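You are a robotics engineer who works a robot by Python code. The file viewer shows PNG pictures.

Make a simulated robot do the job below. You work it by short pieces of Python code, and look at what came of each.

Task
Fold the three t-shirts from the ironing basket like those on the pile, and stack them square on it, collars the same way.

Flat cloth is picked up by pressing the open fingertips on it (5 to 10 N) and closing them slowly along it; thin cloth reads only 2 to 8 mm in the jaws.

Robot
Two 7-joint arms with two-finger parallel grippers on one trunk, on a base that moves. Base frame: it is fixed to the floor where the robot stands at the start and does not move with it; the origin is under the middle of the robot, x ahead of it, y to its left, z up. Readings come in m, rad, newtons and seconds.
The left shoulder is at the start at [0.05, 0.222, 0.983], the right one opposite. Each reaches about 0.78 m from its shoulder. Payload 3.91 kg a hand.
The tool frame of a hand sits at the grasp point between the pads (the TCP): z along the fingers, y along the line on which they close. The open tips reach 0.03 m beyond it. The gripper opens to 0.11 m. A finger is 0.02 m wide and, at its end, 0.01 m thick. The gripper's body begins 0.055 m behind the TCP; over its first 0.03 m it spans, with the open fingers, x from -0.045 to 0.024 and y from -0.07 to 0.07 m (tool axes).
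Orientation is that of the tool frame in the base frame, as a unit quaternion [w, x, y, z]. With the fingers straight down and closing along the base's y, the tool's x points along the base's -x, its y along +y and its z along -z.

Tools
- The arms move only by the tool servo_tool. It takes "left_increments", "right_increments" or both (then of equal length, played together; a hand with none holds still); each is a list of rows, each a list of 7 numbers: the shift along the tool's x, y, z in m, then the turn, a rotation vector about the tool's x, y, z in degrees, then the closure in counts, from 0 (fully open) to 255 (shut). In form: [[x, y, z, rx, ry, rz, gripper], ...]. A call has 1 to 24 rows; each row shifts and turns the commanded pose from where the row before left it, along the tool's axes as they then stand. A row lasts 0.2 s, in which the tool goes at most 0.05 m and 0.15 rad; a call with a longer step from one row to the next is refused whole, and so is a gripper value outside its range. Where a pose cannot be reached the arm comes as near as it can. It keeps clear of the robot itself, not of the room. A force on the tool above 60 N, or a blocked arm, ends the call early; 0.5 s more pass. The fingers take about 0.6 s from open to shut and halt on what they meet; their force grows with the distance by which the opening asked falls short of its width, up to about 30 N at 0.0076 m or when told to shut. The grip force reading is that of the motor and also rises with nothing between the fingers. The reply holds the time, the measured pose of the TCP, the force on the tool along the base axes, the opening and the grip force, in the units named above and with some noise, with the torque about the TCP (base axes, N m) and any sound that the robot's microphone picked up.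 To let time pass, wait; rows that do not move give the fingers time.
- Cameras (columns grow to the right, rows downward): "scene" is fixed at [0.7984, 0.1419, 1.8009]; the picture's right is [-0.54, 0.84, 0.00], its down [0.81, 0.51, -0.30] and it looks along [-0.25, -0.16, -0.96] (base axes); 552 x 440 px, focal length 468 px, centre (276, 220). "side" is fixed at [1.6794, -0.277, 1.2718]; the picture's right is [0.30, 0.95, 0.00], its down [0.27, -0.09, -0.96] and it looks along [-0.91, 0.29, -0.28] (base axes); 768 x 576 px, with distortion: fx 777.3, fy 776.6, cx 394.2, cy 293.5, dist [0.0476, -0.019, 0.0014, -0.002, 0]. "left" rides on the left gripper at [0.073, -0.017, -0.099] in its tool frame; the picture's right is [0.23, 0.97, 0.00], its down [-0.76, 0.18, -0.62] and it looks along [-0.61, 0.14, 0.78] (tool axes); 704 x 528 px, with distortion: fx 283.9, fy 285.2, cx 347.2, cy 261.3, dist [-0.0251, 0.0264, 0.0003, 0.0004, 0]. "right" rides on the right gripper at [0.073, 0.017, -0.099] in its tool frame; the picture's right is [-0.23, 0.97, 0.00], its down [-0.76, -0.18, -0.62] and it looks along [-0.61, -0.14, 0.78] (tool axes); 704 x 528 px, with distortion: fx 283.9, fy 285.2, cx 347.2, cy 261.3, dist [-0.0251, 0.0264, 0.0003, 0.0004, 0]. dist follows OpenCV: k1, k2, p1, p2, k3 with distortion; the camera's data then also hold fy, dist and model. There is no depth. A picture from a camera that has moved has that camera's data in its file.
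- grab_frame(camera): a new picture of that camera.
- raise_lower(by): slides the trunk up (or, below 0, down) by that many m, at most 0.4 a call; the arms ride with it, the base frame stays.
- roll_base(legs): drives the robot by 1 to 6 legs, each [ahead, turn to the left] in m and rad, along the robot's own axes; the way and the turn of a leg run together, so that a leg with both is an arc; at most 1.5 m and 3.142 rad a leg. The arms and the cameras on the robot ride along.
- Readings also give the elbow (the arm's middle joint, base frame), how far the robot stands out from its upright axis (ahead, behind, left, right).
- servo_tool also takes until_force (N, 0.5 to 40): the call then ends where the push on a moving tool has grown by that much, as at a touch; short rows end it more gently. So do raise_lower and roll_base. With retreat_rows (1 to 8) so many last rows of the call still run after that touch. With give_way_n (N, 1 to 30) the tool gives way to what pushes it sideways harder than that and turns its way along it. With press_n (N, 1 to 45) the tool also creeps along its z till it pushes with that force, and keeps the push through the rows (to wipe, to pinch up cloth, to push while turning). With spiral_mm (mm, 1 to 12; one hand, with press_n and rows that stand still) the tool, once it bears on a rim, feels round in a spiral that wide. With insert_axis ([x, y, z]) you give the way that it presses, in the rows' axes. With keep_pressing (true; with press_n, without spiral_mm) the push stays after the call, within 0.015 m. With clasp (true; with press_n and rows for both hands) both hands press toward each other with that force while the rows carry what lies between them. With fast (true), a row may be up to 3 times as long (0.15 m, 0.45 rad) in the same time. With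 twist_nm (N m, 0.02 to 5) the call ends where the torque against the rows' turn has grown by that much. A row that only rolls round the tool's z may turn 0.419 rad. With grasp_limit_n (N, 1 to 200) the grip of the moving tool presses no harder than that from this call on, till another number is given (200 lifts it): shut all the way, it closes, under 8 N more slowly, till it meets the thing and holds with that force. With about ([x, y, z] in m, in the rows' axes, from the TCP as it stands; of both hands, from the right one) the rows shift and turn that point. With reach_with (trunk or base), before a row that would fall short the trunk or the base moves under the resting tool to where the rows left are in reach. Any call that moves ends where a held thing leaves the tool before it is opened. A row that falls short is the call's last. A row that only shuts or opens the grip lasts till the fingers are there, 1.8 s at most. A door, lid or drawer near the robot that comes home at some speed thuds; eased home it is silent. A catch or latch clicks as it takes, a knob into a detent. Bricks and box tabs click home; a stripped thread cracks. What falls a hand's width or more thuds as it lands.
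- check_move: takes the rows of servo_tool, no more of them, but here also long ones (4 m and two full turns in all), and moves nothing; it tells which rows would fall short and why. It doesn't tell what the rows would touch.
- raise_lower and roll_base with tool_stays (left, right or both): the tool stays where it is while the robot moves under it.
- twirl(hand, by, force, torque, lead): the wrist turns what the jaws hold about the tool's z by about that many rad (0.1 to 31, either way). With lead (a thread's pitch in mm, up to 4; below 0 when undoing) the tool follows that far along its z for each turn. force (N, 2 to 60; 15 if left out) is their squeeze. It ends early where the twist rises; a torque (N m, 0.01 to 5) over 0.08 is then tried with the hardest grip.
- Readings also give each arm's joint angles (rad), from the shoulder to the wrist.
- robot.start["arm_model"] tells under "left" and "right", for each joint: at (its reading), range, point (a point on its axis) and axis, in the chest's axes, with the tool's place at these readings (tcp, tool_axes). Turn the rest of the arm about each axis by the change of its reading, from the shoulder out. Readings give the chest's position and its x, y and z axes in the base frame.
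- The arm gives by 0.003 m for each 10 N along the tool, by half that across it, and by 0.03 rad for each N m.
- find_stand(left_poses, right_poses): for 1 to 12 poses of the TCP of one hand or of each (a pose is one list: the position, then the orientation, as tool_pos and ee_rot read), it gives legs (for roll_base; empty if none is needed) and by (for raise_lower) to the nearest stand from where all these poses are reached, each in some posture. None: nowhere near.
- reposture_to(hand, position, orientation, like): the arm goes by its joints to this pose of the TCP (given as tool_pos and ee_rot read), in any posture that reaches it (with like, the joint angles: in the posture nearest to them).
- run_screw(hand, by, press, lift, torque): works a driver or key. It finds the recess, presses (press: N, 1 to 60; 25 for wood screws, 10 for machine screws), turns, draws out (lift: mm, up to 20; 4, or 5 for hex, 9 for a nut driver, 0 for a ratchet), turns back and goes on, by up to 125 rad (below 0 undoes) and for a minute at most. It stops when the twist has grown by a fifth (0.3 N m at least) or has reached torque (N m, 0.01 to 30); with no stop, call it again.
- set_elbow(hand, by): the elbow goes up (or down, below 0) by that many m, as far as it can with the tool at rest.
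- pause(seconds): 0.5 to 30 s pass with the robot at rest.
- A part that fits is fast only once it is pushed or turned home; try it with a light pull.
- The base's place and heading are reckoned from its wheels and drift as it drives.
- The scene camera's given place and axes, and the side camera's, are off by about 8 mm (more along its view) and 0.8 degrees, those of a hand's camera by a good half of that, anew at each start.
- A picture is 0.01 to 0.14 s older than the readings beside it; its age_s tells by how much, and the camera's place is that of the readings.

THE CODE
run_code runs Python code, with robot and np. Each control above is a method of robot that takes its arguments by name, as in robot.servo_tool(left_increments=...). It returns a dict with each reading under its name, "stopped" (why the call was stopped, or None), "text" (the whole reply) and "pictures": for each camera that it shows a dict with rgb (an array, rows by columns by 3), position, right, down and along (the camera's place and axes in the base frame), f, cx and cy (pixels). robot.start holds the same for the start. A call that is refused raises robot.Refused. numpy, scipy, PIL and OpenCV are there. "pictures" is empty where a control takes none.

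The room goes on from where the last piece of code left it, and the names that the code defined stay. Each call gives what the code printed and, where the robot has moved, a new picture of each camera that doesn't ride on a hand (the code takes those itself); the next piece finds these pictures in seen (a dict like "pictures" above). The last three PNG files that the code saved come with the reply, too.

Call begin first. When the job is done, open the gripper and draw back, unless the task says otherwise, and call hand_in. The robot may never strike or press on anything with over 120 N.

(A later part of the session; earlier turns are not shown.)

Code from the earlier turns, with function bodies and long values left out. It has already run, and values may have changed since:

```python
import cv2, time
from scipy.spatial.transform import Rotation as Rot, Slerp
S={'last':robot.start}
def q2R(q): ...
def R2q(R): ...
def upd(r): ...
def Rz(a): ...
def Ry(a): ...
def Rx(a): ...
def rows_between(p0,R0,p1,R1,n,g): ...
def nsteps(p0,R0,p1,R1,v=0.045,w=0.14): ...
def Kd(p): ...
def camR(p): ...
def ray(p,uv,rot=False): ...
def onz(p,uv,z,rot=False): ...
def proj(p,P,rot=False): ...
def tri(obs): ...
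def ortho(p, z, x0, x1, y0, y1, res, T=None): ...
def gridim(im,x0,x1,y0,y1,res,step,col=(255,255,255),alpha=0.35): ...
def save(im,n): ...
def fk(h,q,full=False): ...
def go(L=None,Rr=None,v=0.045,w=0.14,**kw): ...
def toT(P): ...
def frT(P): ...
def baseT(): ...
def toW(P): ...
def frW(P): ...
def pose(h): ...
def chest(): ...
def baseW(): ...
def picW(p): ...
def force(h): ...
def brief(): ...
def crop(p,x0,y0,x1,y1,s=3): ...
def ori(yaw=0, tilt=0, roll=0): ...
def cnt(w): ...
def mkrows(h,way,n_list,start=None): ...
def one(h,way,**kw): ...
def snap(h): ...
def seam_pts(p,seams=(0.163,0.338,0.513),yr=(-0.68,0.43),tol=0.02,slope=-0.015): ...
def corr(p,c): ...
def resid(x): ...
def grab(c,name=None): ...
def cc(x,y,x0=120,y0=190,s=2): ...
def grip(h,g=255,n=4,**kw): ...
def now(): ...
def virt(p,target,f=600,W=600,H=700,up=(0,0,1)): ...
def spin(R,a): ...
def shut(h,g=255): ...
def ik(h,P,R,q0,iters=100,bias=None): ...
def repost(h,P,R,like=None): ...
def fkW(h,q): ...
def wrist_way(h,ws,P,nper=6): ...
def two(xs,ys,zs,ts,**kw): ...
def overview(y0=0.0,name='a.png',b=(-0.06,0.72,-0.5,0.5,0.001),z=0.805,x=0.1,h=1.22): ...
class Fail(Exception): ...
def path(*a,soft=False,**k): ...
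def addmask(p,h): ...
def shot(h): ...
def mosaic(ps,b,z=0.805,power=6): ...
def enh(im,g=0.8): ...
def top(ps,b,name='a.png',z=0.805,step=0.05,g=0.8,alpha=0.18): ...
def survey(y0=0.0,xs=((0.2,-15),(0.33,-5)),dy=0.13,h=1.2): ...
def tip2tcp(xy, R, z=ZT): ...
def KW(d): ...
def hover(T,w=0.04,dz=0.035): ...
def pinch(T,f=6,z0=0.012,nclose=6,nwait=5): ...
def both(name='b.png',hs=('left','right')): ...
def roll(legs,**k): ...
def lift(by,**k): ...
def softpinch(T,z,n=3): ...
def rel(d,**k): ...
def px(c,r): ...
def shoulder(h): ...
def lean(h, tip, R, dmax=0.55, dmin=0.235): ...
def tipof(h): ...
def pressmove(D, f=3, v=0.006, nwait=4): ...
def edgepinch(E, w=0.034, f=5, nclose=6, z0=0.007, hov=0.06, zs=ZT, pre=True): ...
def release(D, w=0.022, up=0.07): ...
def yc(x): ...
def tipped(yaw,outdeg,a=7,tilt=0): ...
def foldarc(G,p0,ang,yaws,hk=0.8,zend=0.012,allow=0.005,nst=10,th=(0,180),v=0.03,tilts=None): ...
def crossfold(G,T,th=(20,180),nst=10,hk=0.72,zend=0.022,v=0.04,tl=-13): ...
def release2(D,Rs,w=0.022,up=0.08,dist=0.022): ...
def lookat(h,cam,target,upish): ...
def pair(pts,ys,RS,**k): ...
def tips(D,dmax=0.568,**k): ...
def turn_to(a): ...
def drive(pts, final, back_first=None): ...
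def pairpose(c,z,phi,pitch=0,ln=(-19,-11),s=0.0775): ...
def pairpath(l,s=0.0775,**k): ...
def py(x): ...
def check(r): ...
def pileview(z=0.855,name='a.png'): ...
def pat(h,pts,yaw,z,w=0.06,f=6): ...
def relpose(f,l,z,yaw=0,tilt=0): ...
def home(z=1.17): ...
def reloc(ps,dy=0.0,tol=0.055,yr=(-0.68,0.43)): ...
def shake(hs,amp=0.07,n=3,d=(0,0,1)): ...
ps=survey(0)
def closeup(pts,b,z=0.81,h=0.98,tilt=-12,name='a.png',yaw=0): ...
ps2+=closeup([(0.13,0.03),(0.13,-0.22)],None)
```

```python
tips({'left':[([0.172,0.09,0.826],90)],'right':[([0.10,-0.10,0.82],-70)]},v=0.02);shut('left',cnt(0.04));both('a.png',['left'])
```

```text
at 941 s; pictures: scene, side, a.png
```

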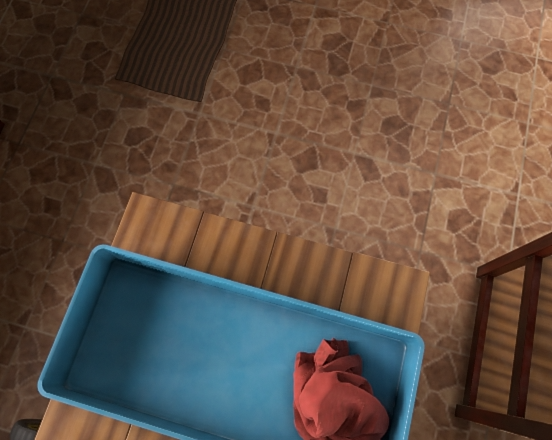

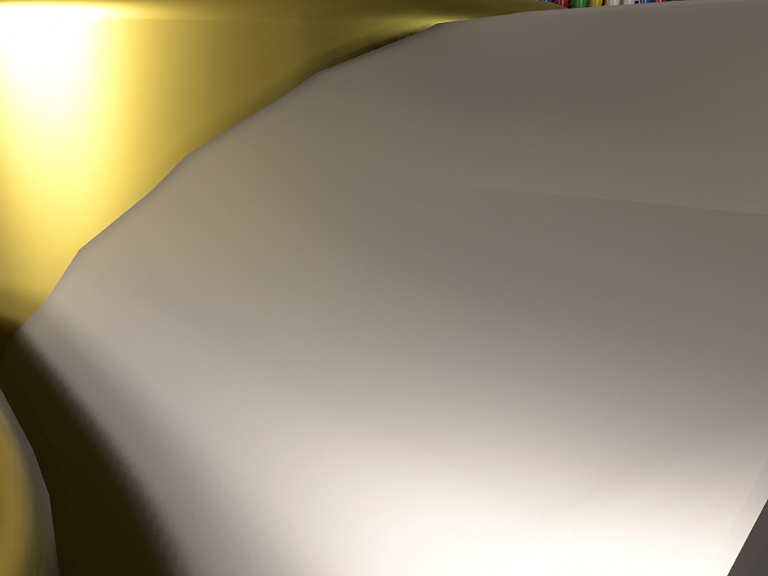

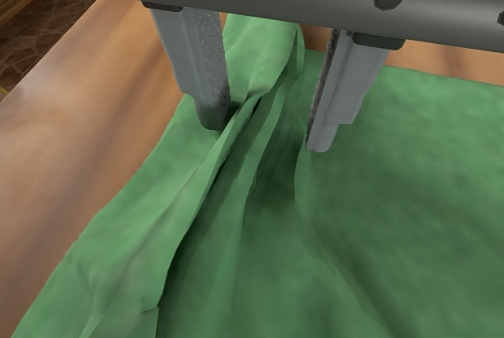

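```python
tips({'left':[([0.172,0.09,0.85],90),([0.158,0.088,0.85],90,cnt(0.022)),([0.158,0.088,0.823],90)]},v=0.015);both('a.png',['left']);shut('left')
rel({'left':[-0.015,0,0.04],'right':[0,0,0.04]},v=0.02);both('b.png',['left']);brief()
```

```text
L [0.144 0.089 0.895] z [-0. -0. -1.] y [-1.  0.  0.] F [0.7 0.4 0.1] w 0.0029 gf 30.3 q [ 1.66  0.4  -2.16  1.88 -1.67  1.01 -0.12]
  R [ 0.098 -0.099  0.889] z [-0.  0. -1.] y [ 0.94  0.34 -0.  ] F [-0.6 -0.2 -0.1] w 0.0023 gf 30.0 q [ 1.47  0.58 -2.    2.08 -1.89  1.19 -0.32]
  t 944.5 base [-0.228  0.     1.24 ] chest z 1.2243
at 945 s; pictures: scene, side, a.png, b.png
```

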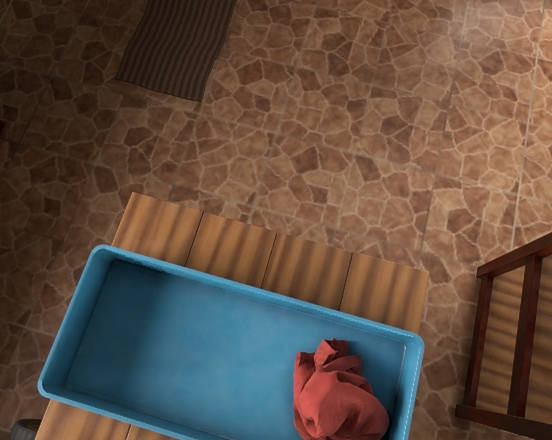

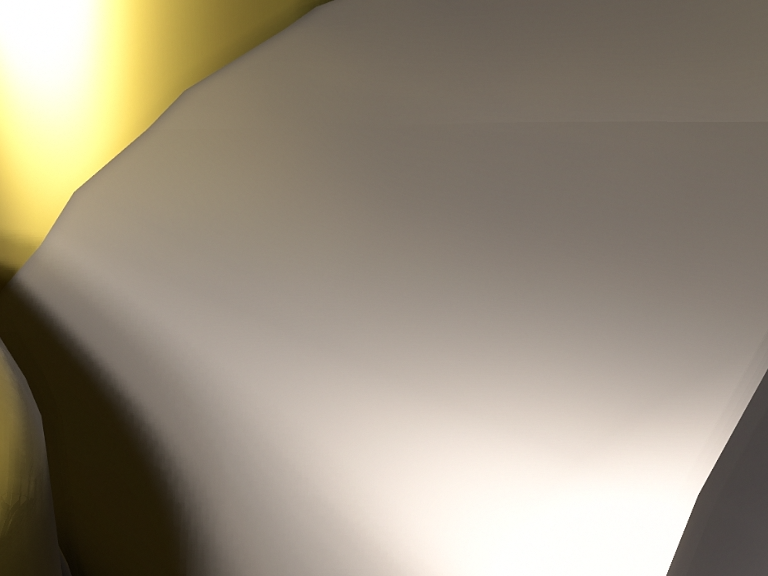

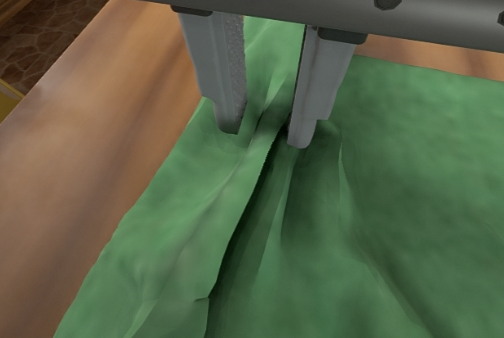

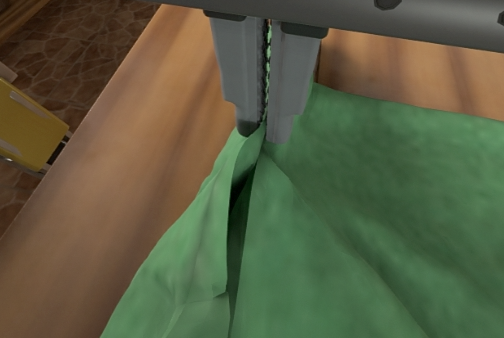

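```python
tips({'left':[([0.15,0.09,0.835],90)]},v=0.02);shut('left',cnt(0.05))
path(L=[([0.15,0.12,0.98],ori(90)),([0.17,0.25,1.15],ori(90),0),([0.17,0.24,1.3],ori(110,-20,-40)),([0.15,0.22,1.42],spin(ori(-40,80),-179))],
     Rr=[([0.12,-0.1,0.95],ori(-70)),([0.22,-0.08,1.1],ori(-60)),([0.32,-0.06,1.3],ori(-30,25,10)),([0.40,-0.04,1.45],ori(5,50))],w=0.145);upd(robot.pause(seconds=0.8));brief()
pa=grab('left');va=virt(pa,[0.42,-0.04,1.26],f=700,W=520,H=640);save(enh(va['rgb']),'a.png');now()
```

```text
L [0.149 0.22  1.42 ] z [ 0.76 -0.63 -0.17] y [-0.64 -0.76 -0.02] F [-0.5 -0.   0.7] w 0.11 gf 0.1 q [ 2.5   1.41 -1.63  2.13 -1.19  0.8   0.22]
  R [ 0.398 -0.04   1.452] z [ 0.76  0.07 -0.64] y [-0.09  1.   -0.  ] F [ 0.2  0.5 -0.7] w 0.0023 gf 30.1 q [ 2.24 -0.02 -1.53  0.53 -1.67  1.39 -2.63]
  t 954.4 base [-0.228  0.     1.24 ] chest z 1.2256
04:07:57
at 955 s; pictures: scene, side, a.png
```

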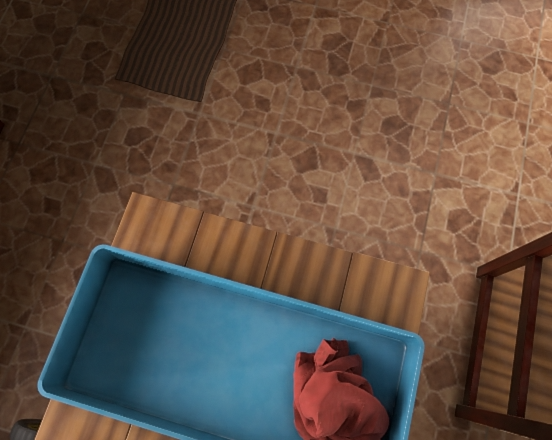

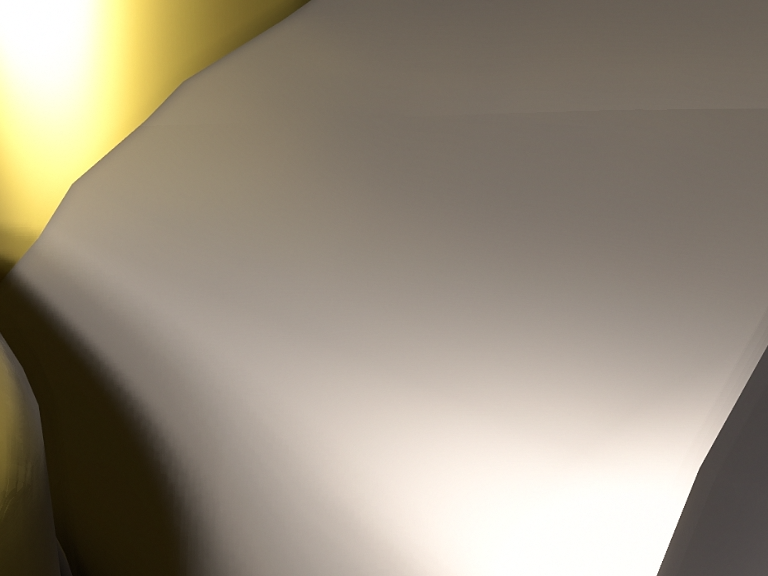

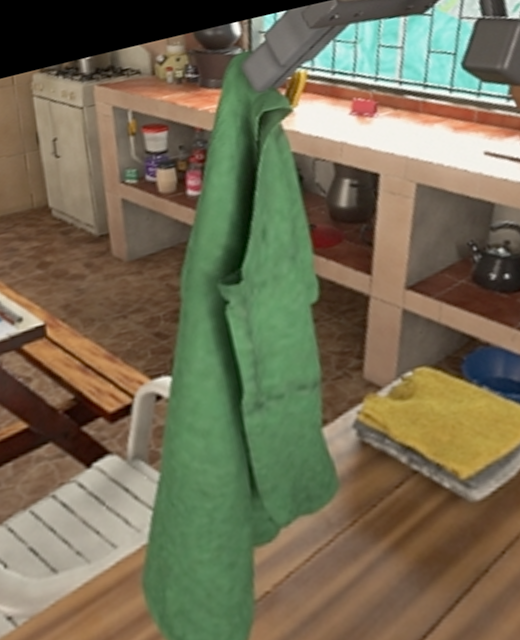

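```python
path(L=[([0.33,0.18,1.33],spin(ori(-72,72),-179))],v=0.035);upd(robot.pause(seconds=0.5))
pb=grab('left');vb=virt(pb,[0.41,-0.02,1.25],f=600,W=520,H=640);save(enh(vb['rgb']),'a.png');brief()
```

```text
L [0.328 0.181 1.331] z [ 0.3  -0.9  -0.31] y [-0.95 -0.31 -0.02] F [-0.1  0.9 -0.5] w 0.11 gf 0.1 q [ 1.92  0.84 -1.56  1.22 -0.46  1.08 -0.99]
  R [ 0.398 -0.04   1.452] z [ 0.76  0.07 -0.64] y [-0.09  1.   -0.  ] F [-0.  -0.1 -0.7] w 0.0023 gf 30.2 q [ 2.25 -0.04 -1.53  0.49 -1.66  1.4  -2.65]
  t 960.4 base [-0.228  0.     1.24 ] chest z 1.2225
at 961 s; pictures: scene, side, a.png
```

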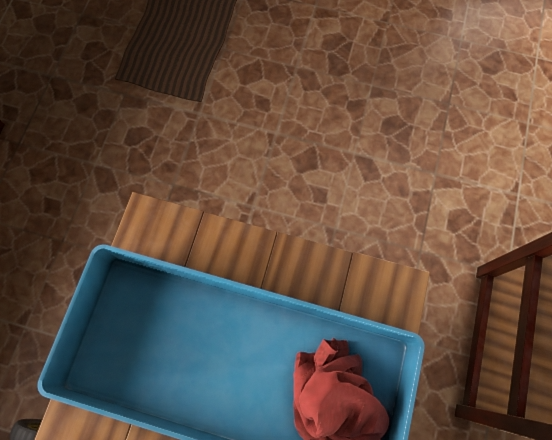

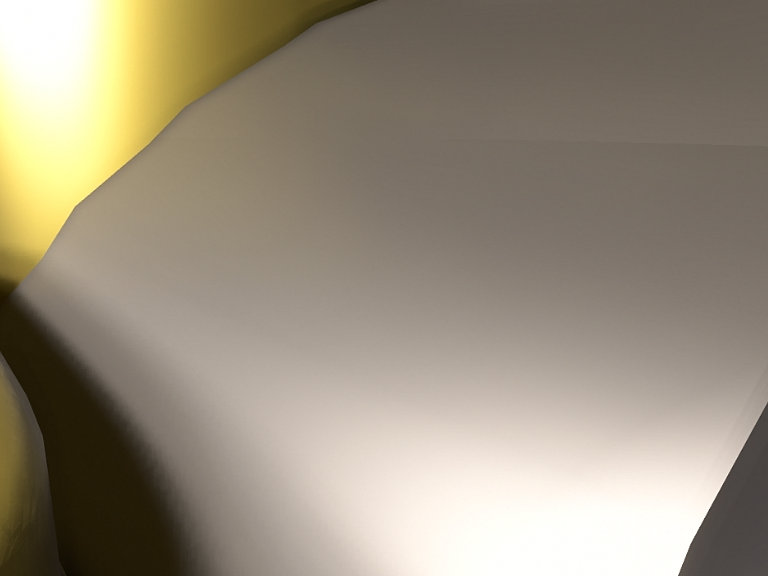

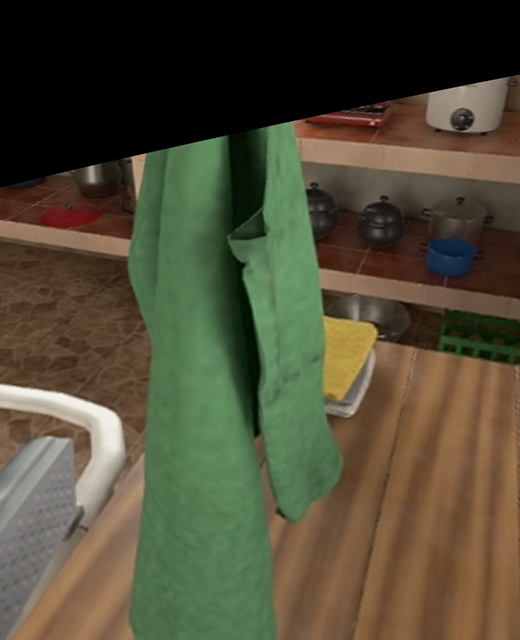

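```python
import inspect
print(tri([(va,(222,287),0),(vb,(229,237),0)]))
print(tri([(va,(245,405),0),(vb,(262,392),0)]))
print(pose('left'),pose('right'))
```

```text
(array([ 0.42 , -0.004,  1.303]), [0.002911267304621976, 0.0029112673046223685])
(array([ 0.406, -0.011,  1.206]), [0.0009103985661358282, 0.0009103985661359295])
(array([0.328, 0.181, 1.331]), array([[ 0.081, -0.951,  0.298],
       [-0.303, -0.308, -0.902],
       [ 0.95 , -0.017, -0.313]])) (array([ 0.398, -0.04 ,  1.452]), array([[-0.638, -0.087,  0.765],
       [-0.056,  0.996,  0.066],
       [-0.768, -0.   , -0.641]]))
at 961 s; pictures: none, as the robot has not moved
```

```python
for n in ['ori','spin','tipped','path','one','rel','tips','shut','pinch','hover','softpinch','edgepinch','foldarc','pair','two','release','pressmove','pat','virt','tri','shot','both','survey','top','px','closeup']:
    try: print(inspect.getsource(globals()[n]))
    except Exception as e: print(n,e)
print(type(va), va.keys() if isinstance(va,dict) else None)
save(np.hstack([va['rgb'],vb['rgb']]),'a.png')
```

```text
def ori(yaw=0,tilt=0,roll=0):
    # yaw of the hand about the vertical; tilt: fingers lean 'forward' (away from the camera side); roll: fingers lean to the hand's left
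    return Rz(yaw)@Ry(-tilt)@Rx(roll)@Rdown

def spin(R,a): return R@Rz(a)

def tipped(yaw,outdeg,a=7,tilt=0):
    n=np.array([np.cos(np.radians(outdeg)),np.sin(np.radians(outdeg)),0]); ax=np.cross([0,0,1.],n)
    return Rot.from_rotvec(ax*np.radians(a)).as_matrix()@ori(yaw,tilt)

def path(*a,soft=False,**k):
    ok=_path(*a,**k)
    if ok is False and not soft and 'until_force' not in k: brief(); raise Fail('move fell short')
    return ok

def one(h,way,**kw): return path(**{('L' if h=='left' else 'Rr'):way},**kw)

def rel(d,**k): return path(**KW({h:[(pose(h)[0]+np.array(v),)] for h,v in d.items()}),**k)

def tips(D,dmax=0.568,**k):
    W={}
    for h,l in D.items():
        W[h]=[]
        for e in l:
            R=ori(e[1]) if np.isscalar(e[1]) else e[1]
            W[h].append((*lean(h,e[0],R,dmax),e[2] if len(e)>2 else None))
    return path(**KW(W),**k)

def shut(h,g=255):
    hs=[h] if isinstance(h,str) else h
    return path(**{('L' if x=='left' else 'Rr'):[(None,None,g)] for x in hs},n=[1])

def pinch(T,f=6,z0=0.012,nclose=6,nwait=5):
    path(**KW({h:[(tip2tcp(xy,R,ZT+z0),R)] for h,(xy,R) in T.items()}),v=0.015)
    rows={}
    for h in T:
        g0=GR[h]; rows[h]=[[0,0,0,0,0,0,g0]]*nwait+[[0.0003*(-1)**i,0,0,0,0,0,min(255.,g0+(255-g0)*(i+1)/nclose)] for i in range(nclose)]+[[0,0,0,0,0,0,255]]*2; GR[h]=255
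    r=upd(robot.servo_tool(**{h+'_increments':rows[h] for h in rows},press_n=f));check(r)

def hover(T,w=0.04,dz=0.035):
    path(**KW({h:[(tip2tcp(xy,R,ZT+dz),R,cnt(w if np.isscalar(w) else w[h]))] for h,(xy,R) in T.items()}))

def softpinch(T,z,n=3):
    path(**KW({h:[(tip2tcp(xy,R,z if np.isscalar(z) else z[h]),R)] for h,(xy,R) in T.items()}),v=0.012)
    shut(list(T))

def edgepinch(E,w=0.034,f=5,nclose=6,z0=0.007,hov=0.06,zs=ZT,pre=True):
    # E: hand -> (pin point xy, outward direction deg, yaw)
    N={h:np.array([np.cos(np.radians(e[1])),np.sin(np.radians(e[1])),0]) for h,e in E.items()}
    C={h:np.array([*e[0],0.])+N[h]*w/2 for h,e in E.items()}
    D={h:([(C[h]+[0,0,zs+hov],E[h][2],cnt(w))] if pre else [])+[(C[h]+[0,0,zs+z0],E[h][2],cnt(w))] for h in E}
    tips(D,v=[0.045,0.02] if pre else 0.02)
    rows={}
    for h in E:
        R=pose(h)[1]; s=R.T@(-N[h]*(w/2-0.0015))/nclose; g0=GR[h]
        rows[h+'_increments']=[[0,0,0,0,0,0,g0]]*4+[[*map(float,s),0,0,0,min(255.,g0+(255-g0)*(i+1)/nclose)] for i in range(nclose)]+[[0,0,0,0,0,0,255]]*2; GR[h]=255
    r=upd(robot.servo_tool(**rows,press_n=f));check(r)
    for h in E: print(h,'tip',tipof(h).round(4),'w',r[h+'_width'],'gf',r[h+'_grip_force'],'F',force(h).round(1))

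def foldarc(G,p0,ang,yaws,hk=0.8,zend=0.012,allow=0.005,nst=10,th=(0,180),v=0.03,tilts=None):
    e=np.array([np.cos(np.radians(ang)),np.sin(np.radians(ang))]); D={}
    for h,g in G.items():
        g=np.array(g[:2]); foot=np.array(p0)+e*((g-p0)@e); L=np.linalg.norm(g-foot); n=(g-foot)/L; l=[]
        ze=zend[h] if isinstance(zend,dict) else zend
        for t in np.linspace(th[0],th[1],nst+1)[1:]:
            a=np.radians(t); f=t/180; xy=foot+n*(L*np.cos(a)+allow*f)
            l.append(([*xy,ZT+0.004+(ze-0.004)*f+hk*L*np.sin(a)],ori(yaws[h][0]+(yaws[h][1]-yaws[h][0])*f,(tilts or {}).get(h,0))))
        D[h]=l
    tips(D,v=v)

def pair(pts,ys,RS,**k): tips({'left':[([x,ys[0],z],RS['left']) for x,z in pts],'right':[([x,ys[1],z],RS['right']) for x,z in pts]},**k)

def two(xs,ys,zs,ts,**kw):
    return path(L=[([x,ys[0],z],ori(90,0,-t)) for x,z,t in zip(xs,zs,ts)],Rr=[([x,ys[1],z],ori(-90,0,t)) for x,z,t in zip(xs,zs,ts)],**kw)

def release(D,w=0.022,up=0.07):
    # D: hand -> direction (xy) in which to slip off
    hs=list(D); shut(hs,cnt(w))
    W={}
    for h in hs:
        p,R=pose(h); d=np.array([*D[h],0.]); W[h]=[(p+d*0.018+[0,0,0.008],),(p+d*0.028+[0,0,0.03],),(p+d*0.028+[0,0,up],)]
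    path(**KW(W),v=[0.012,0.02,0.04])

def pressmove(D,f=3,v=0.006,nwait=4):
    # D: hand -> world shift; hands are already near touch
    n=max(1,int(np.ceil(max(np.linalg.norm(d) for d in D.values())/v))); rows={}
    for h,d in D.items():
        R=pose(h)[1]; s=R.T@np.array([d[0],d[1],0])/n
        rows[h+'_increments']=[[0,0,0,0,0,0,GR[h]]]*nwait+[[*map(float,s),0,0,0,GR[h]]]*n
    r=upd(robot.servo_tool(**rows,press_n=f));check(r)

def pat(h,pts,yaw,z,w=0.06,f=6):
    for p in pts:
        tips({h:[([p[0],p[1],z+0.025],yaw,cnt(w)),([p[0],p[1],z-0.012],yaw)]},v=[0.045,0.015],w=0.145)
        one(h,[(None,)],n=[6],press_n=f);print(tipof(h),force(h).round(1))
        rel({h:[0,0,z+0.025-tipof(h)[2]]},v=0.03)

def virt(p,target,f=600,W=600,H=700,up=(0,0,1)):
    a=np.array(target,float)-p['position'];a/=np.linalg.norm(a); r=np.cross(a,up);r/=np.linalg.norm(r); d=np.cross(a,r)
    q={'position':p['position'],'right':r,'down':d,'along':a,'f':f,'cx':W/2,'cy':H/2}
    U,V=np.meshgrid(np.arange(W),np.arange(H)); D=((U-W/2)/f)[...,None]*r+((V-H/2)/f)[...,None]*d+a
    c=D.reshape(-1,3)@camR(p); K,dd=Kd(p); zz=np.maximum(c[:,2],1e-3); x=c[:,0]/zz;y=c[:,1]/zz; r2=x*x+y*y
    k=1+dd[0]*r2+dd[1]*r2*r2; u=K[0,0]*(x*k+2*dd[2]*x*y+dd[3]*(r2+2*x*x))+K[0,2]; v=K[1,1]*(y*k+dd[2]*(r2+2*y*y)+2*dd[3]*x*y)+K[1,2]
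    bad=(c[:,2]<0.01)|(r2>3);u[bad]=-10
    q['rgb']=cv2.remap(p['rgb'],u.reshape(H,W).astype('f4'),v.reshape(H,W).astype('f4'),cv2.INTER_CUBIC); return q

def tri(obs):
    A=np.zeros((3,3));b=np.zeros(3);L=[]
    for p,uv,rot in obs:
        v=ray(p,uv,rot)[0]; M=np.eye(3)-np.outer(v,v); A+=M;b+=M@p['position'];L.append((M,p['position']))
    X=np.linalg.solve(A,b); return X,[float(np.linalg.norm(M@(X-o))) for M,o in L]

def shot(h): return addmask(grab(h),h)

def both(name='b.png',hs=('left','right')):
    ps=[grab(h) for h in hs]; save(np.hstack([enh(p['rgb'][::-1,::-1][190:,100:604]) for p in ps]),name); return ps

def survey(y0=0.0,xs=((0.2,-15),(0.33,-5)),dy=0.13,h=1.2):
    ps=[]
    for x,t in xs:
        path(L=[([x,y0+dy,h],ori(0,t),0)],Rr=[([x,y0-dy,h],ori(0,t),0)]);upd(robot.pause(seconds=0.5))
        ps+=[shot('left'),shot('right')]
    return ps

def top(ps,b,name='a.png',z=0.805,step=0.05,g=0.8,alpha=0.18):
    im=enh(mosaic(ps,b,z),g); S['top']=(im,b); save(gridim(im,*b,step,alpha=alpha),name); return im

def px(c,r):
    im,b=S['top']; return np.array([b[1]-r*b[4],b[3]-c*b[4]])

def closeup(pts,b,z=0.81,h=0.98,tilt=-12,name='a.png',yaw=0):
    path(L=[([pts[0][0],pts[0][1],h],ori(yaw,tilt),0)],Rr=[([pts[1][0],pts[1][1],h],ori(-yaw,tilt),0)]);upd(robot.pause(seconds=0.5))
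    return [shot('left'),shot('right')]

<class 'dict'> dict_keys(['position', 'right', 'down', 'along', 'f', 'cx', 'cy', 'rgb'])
at 961 s; pictures: a.png
```

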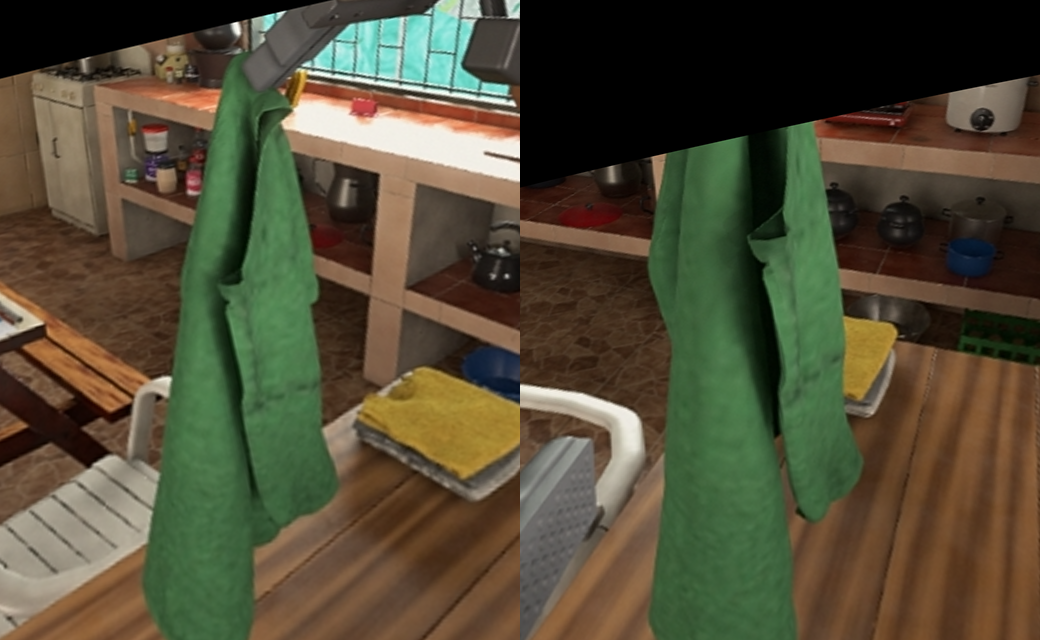

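```python
print(va['position'],vb['position'])
print(tri([(va,(318,385),0),(vb,(320,358),0)]))
print(tri([(va,(336,485),0),(vb,(341,465),0)]))
print(tri([(va,(255,408),0),(vb,(275,393),0)]))
print(tri([(va,(243,285),0),(vb,(266,225),0)]))
print(robot.start.keys()); print(S.keys())
p=grab('left'); save(enh(p['rgb'][::-1,::-1]),'a.png')
```

```text
[0.092 0.282 1.508] [0.318 0.247 1.429]
(array([ 0.385, -0.067,  1.202]), [0.0036212627199070997, 0.003621262719907292])
(array([ 0.364, -0.07 ,  1.11 ]), [0.004941805604366622, 0.0049418056043665426])
(array([ 0.399, -0.014,  1.204]), [0.0006361689833464064, 0.0006361689833463954])
(array([ 0.402, -0.006,  1.31 ]), [0.0033601751028049477, 0.0033601751028052586])
dict_keys(['stopped', 'text', 'time_s', 'left_tool_pos', 'left_ee_rot', 'left_contact_force', 'left_wrist_torque', 'left_width', 'left_grip_force', 'left_joint angles', 'left_elbow', 'right_tool_pos', 'right_ee_rot', 'right_contact_force', 'right_wrist_torque', 'right_width', 'right_grip_force', 'right_joint angles', 'right_elbow', 'trunk travel left (down, up)', 'robot x, y, heading', 'stands out', 'chest position', 'chest axes', 'pictures', 'arm_model'])
dict_keys(['last', 'top'])
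at 961 s; pictures: a.png
```

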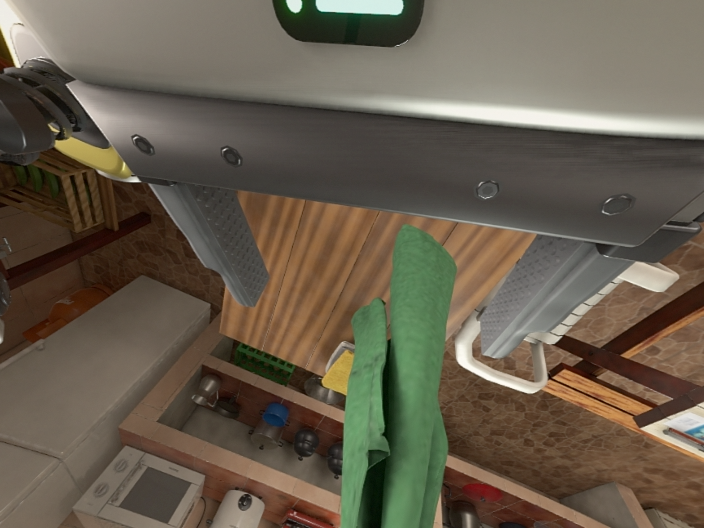

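```python
Rg=spin(ori(-98,80),-179)
tgt=np.array([0.414,-0.006,1.272])
path(L=[(tgt-Rg[:,2]*0.13,Rg,cnt(0.04))],v=0.04,w=0.12)
upd(robot.pause(seconds=0.5))
p=grab('left'); vc=virt(p,tgt,f=600,W=600,H=600); save(enh(vc['rgb']),'a.png'); brief(); print(proj(vc,tgt))
```

```text
!! left hand out of reach, approached as far as the arm can: row 3 (row 3: the arm is stretched; short by 0.022 m and 0.087 rad)
  L [0.387 0.145 1.309] z [ 0.05 -0.97 -0.23] y [-1.   -0.04 -0.01] F [-0.1  0.4  0.1] w 0.0583 gf 0.0 q [ 1.79  0.25 -1.46  0.18 -0.34  1.67 -1.36]
  R [ 0.398 -0.04   1.452] z [ 0.76  0.07 -0.64] y [-0.09  1.   -0.  ] F [-0.2 -0.3  0. ] w 0.0023 gf 29.9 q [ 2.25 -0.04 -1.53  0.49 -1.66  1.4  -2.65]
  t 962.3 base [-0.228  0.     1.24 ] chest z 1.2225
Traceback (most recent call last):
  File "code130", line 3, in <module>
    path(L=[(tgt-Rg[:,2]*0.13,Rg,cnt(0.04))],v=0.04,w=0.12)
    ~~~~^^^^^^^^^^^^^^^^^^^^^^^^^^^^^^^^^^^^^^^^^^^^^^^^^^^
  File "code41", line 6, in path
    if ok is False and not soft and 'until_force' not in k: brief(); raise Fail('move fell short')
                                                                     ^^^^^^^^^^^^^^^^^^^^^^^^^^^^^
Fail: move fell short
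at 963 s; pictures: scene, side
```

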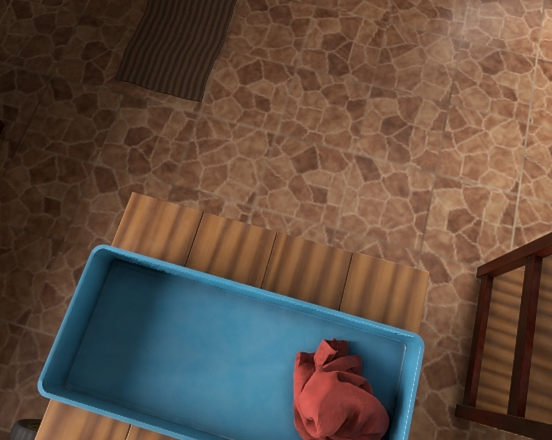

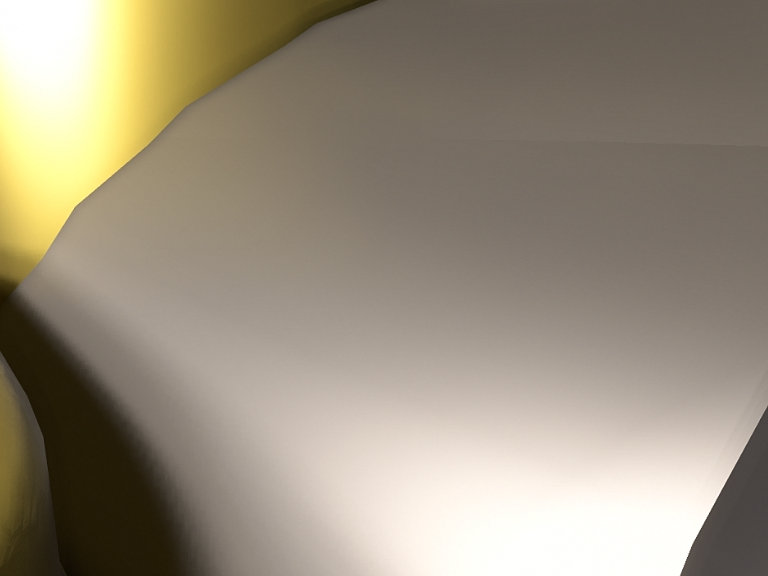

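```python
path(L=[([0.27,0.17,1.31],spin(ori(-80,80),-179),cnt(0.04))],Rr=[([0.28,-0.04,1.452],ori(20,50))],v=0.025,w=0.08)
upd(robot.pause(seconds=1.0))
tgt=tipof('right')+[-0.015,0.03,-0.16]
p=grab('left'); vc=virt(p,tgt,f=500,W=520,H=640)
path(L=[([0.21,0.15,1.28],spin(ori(-60,85),-179),cnt(0.04))],v=0.025,w=0.08)
upd(robot.pause(seconds=0.5))
p=grab('left'); vd=virt(p,tgt,f=500,W=520,H=640)
save(enh(np.hstack([vc['rgb'],vd['rgb']])),'a.png'); brief(); print(tgt)
```

```text
L [0.208 0.15  1.28 ] z [ 0.49 -0.87 -0.08] y [-0.87 -0.5  -0.01] F [-0.5 -0.2 -0.1] w 0.04 gf 0.1 q [ 1.81  1.31 -1.59  2.12 -0.59  0.34 -0.82]
  R [ 0.278 -0.039  1.453] z [ 0.72  0.26 -0.64] y [-0.34  0.94 -0.  ] F [-0.3 -0.1 -0.3] w 0.0023 gf 30.2 q [ 2.32  0.37 -1.43  1.31 -1.54  1.45 -2.43]
  t 969.8 base [-0.228  0.     1.24 ] chest z 1.2253
[ 0.285 -0.001  1.273]
at 970 s; pictures: scene, side, a.png
```

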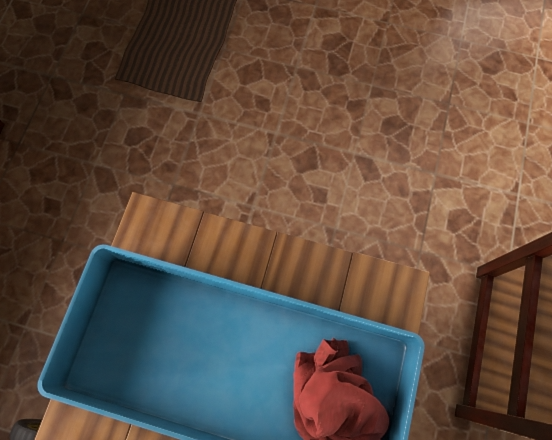

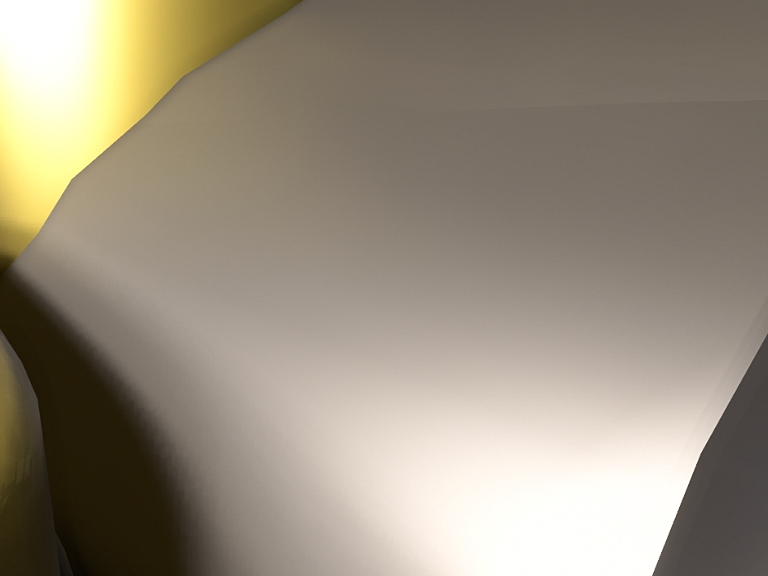

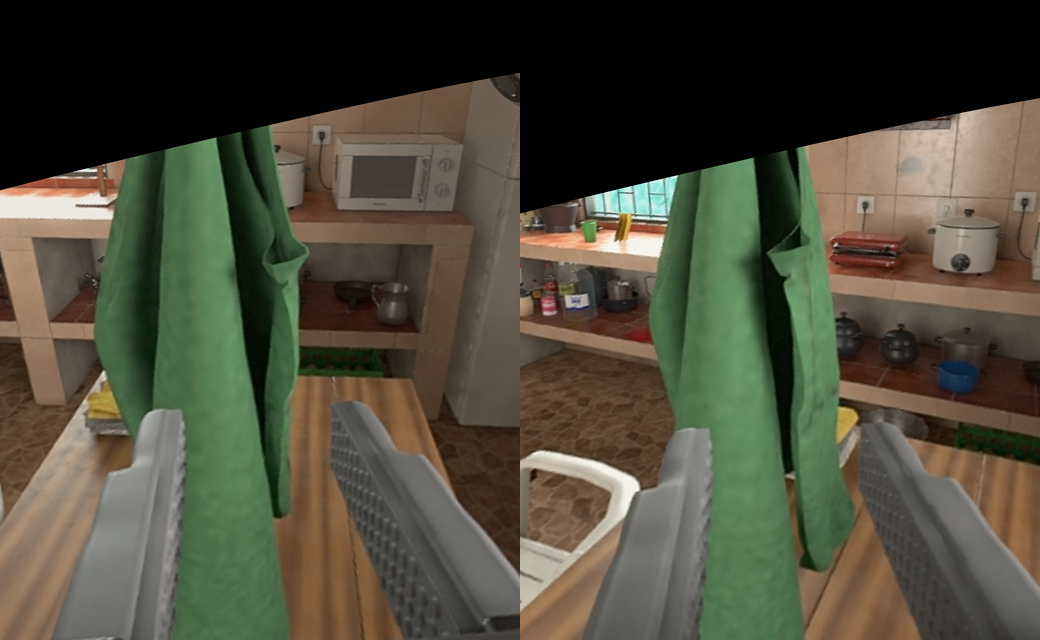

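```python
print(tri([(vc,(263,262),0),(vd,(248,252),0)]))
print(tri([(vc,(272,280),0),(vd,(258,276),0)]))
print(tri([(vc,(307,255),0),(vd,(290,243),0)]))
print(tri([(vc,(282,516),0),(vd,(296,570),0)]))
print(vc['position'],vd['position'])
save(enh(np.hstack([cv2.resize(v['rgb'][200:480,190:370],None,fx=3,fy=3,interpolation=cv2.INTER_CUBIC) for v in (vc,vd)]),0.7),'a.png')
```

```text
(array([0.282, 0.018, 1.314]), [0.0003835698608880075, 0.00038356986088802173])
(array([0.278, 0.015, 1.303]), [0.001102742238786514, 0.0011027422387866245])
(array([0.26 , 0.019, 1.32 ]), [0.00041951534271204963, 0.0004195153427118239])
(array([ 0.27 , -0.031,  1.085]), [0.002868194974704126, 0.00286819497470422])
[0.268 0.252 1.398] [0.177 0.231 1.359]
at 970 s; pictures: a.png
```

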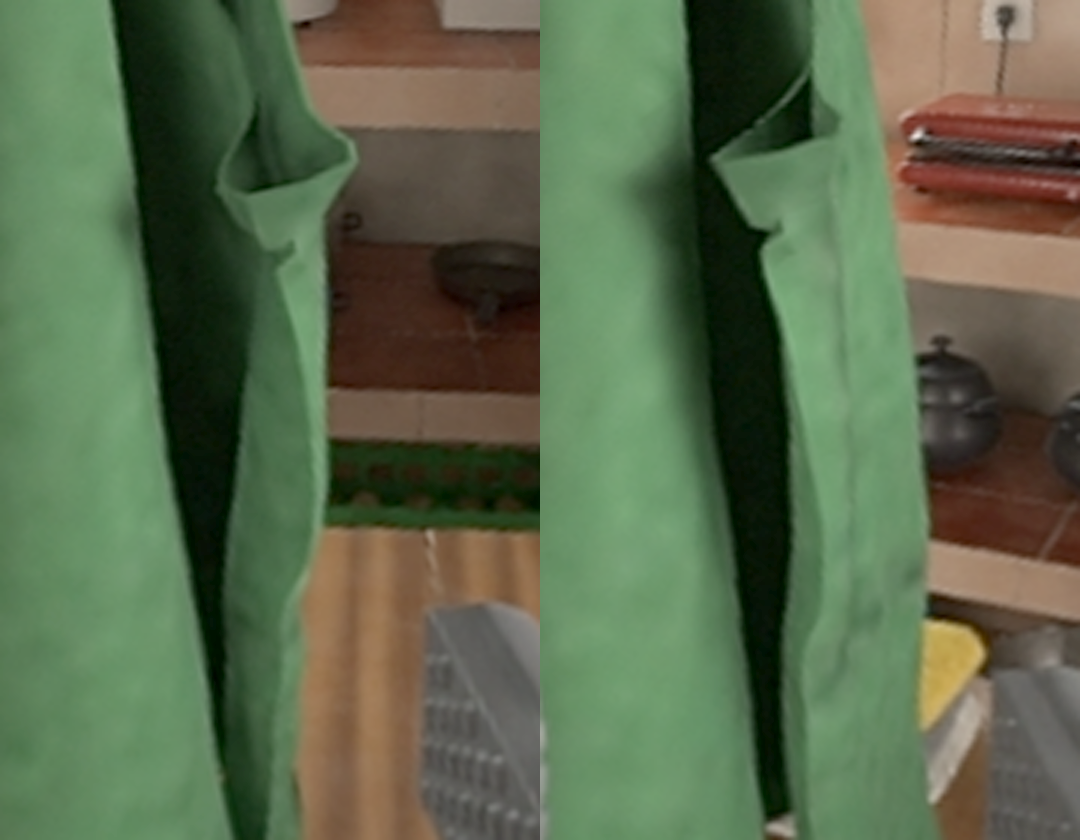

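```python
print(tri([(vc,(293,322),0),(vd,(271,320),0)]))
Rg=spin(ori(-78,80),-179); tp=np.array([0.269,-0.006,1.275])
pg=tp-Rg[:,2]*0.03
path(L=[(pg-Rg[:,2]*0.06,Rg,cnt(0.034))],v=0.025,w=0.1)
p=grab('left'); ve=virt(p,tp,f=500,W=520,H=640)
path(L=[(pg,Rg,cnt(0.034))],v=0.015)
p=grab('left'); vf=virt(p,tp,f=400,W=520,H=640)
save(enh(np.hstack([ve['rgb'],vf['rgb']]),0.7),'a.png'); brief()
```

```text
(array([0.267, 0.025, 1.285]), [0.0008321799985494649, 0.0008321799985495213])
  L [0.263 0.023 1.28 ] z [ 0.21 -0.96 -0.17] y [-0.98 -0.21 -0.02] F [ 0.   0.6 -0.3] w 0.0338 gf 0.1 q [ 1.79  0.78 -1.57  1.7  -0.42  0.54 -1.01]
  R [ 0.278 -0.038  1.454] z [ 0.72  0.26 -0.64] y [-0.34  0.94 -0.  ] F [-0.1  0.   0.9] w 0.0023 gf 30.0 q [ 2.32  0.36 -1.43  1.29 -1.54  1.46 -2.44]
  t 973.0 base [-0.228  0.     1.24 ] chest z 1.2224
at 973 s; pictures: scene, side, a.png
```

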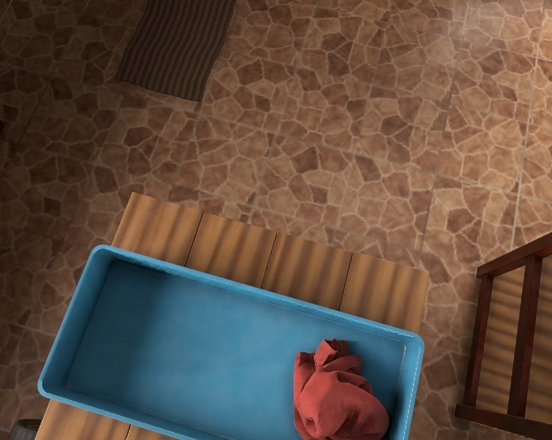

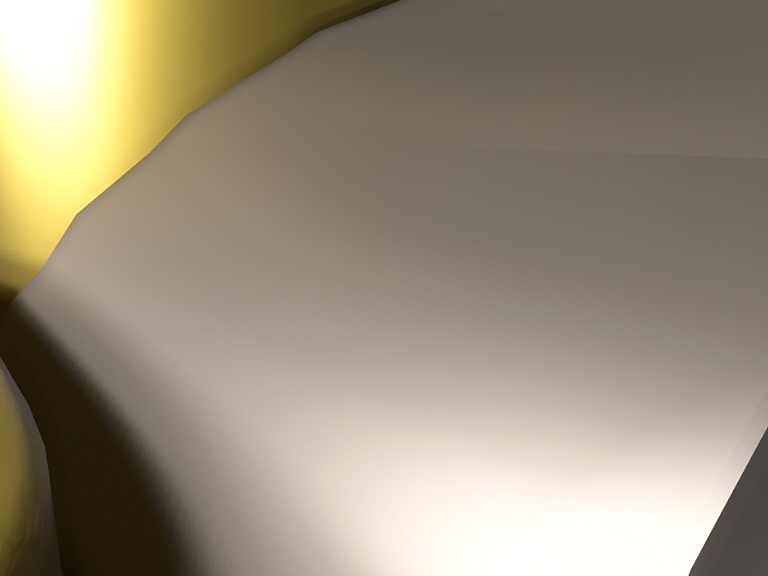

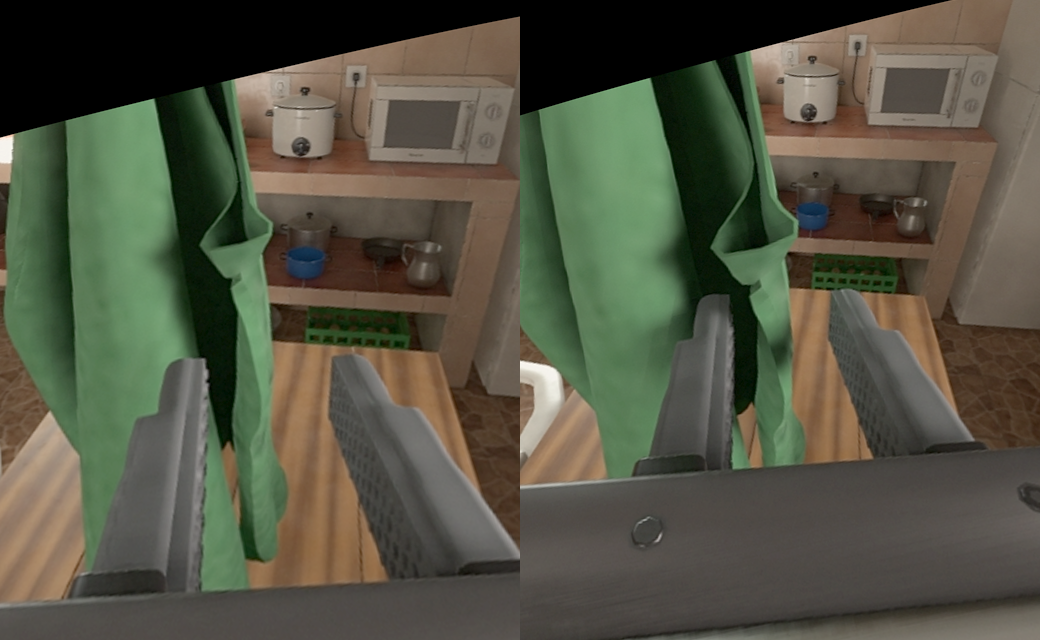

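```python
shut('left'); brief()
RL=ori(90,-25,-45); RR=ori(-90,-25,45)
from scipy.spatial.transform import Slerp
def sl(R0,R1,f): return Slerp([0,1],Rot.from_matrix([R0,R1]))(f).as_matrix()
R0L=pose('left')[1];R0R=pose('right')[1]; a=tipof('left'); b=tipof('right')
c0=(a+b)/2; d=np.linalg.norm(a-b); print(d)
Ls=[];Rs=[]
u0=(a-b)/d; u1=np.array([0,1.,0]); c1=np.array([0.33,0,1.42])
for f in (0.25,0.5,0.75,1):
    u=(1-f)*u0+f*u1; u/=np.linalg.norm(u); c=(1-f)*c0+f*c1
    Ra=sl(R0L,RL,f);Rb=sl(R0R,RR,f)
    Ls.append((c+u*d/2-Ra[:,2]*0.03,Ra));Rs.append((c-u*d/2-Rb[:,2]*0.03,Rb))
print(path(L=Ls,Rr=Rs,dry=True))
```

```text
L [0.263 0.024 1.28 ] z [ 0.21 -0.96 -0.18] y [-0.98 -0.21 -0.02] F [ 0.2 -0.5 -0.6] w 0.0025 gf 29.7 q [ 1.8   0.78 -1.58  1.7  -0.42  0.55 -1.  ]
  R [ 0.279 -0.038  1.453] z [ 0.72  0.26 -0.64] y [-0.34  0.94 -0.  ] F [-1.1  0.1 -1.2] w 0.0023 gf 30.6 q [ 2.32  0.36 -1.43  1.29 -1.54  1.46 -2.44]
  t 973.9 base [-0.228  0.     1.24 ] chest z 1.2225
0.1640639557376792
every row is in reach
None
at 974 s; pictures: scene, side
```

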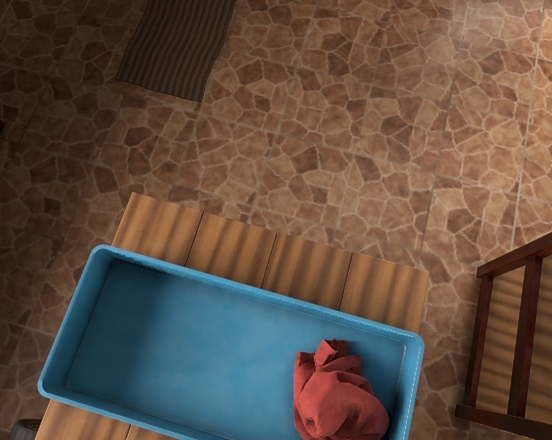

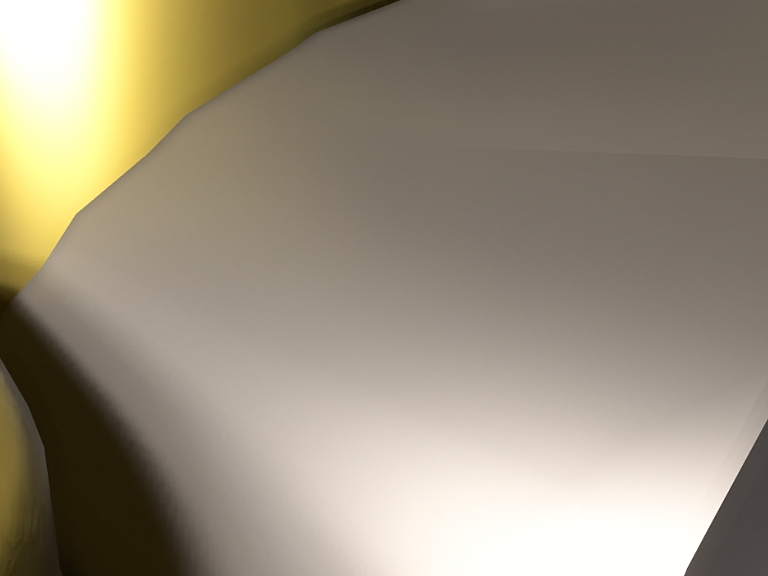

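```python
path(L=Ls,Rr=Rs,v=0.03,w=0.12); brief(); 
upd(robot.pause(seconds=0.5))
ps=[grab(h) for h in ('left','right')]; save(np.hstack([enh(p['rgb'][::-1,::-1]) for p in ps]),'a.png')
```

```text
L [0.308 0.093 1.44 ] z [ 0.71 -0.3  -0.64] y [-0.71 -0.3  -0.64] F [ 0.4 -0.4 -0.4] w 0.0025 gf 30.8 q [ 2.58  0.41 -2.01  1.26 -1.03  1.07 -0.59]
  R [ 0.311 -0.092  1.438] z [ 0.7   0.31 -0.64] y [ 0.71 -0.3   0.64] F [ 0.3  0.8 -0.1] w 0.0023 gf 30.2 q [ 2.26  0.5  -1.45  1.3  -1.5   1.38 -0.46]
  t 978.5 base [-0.228  0.     1.24 ] chest z 1.2245
at 981 s; pictures: scene, side, a.png
```

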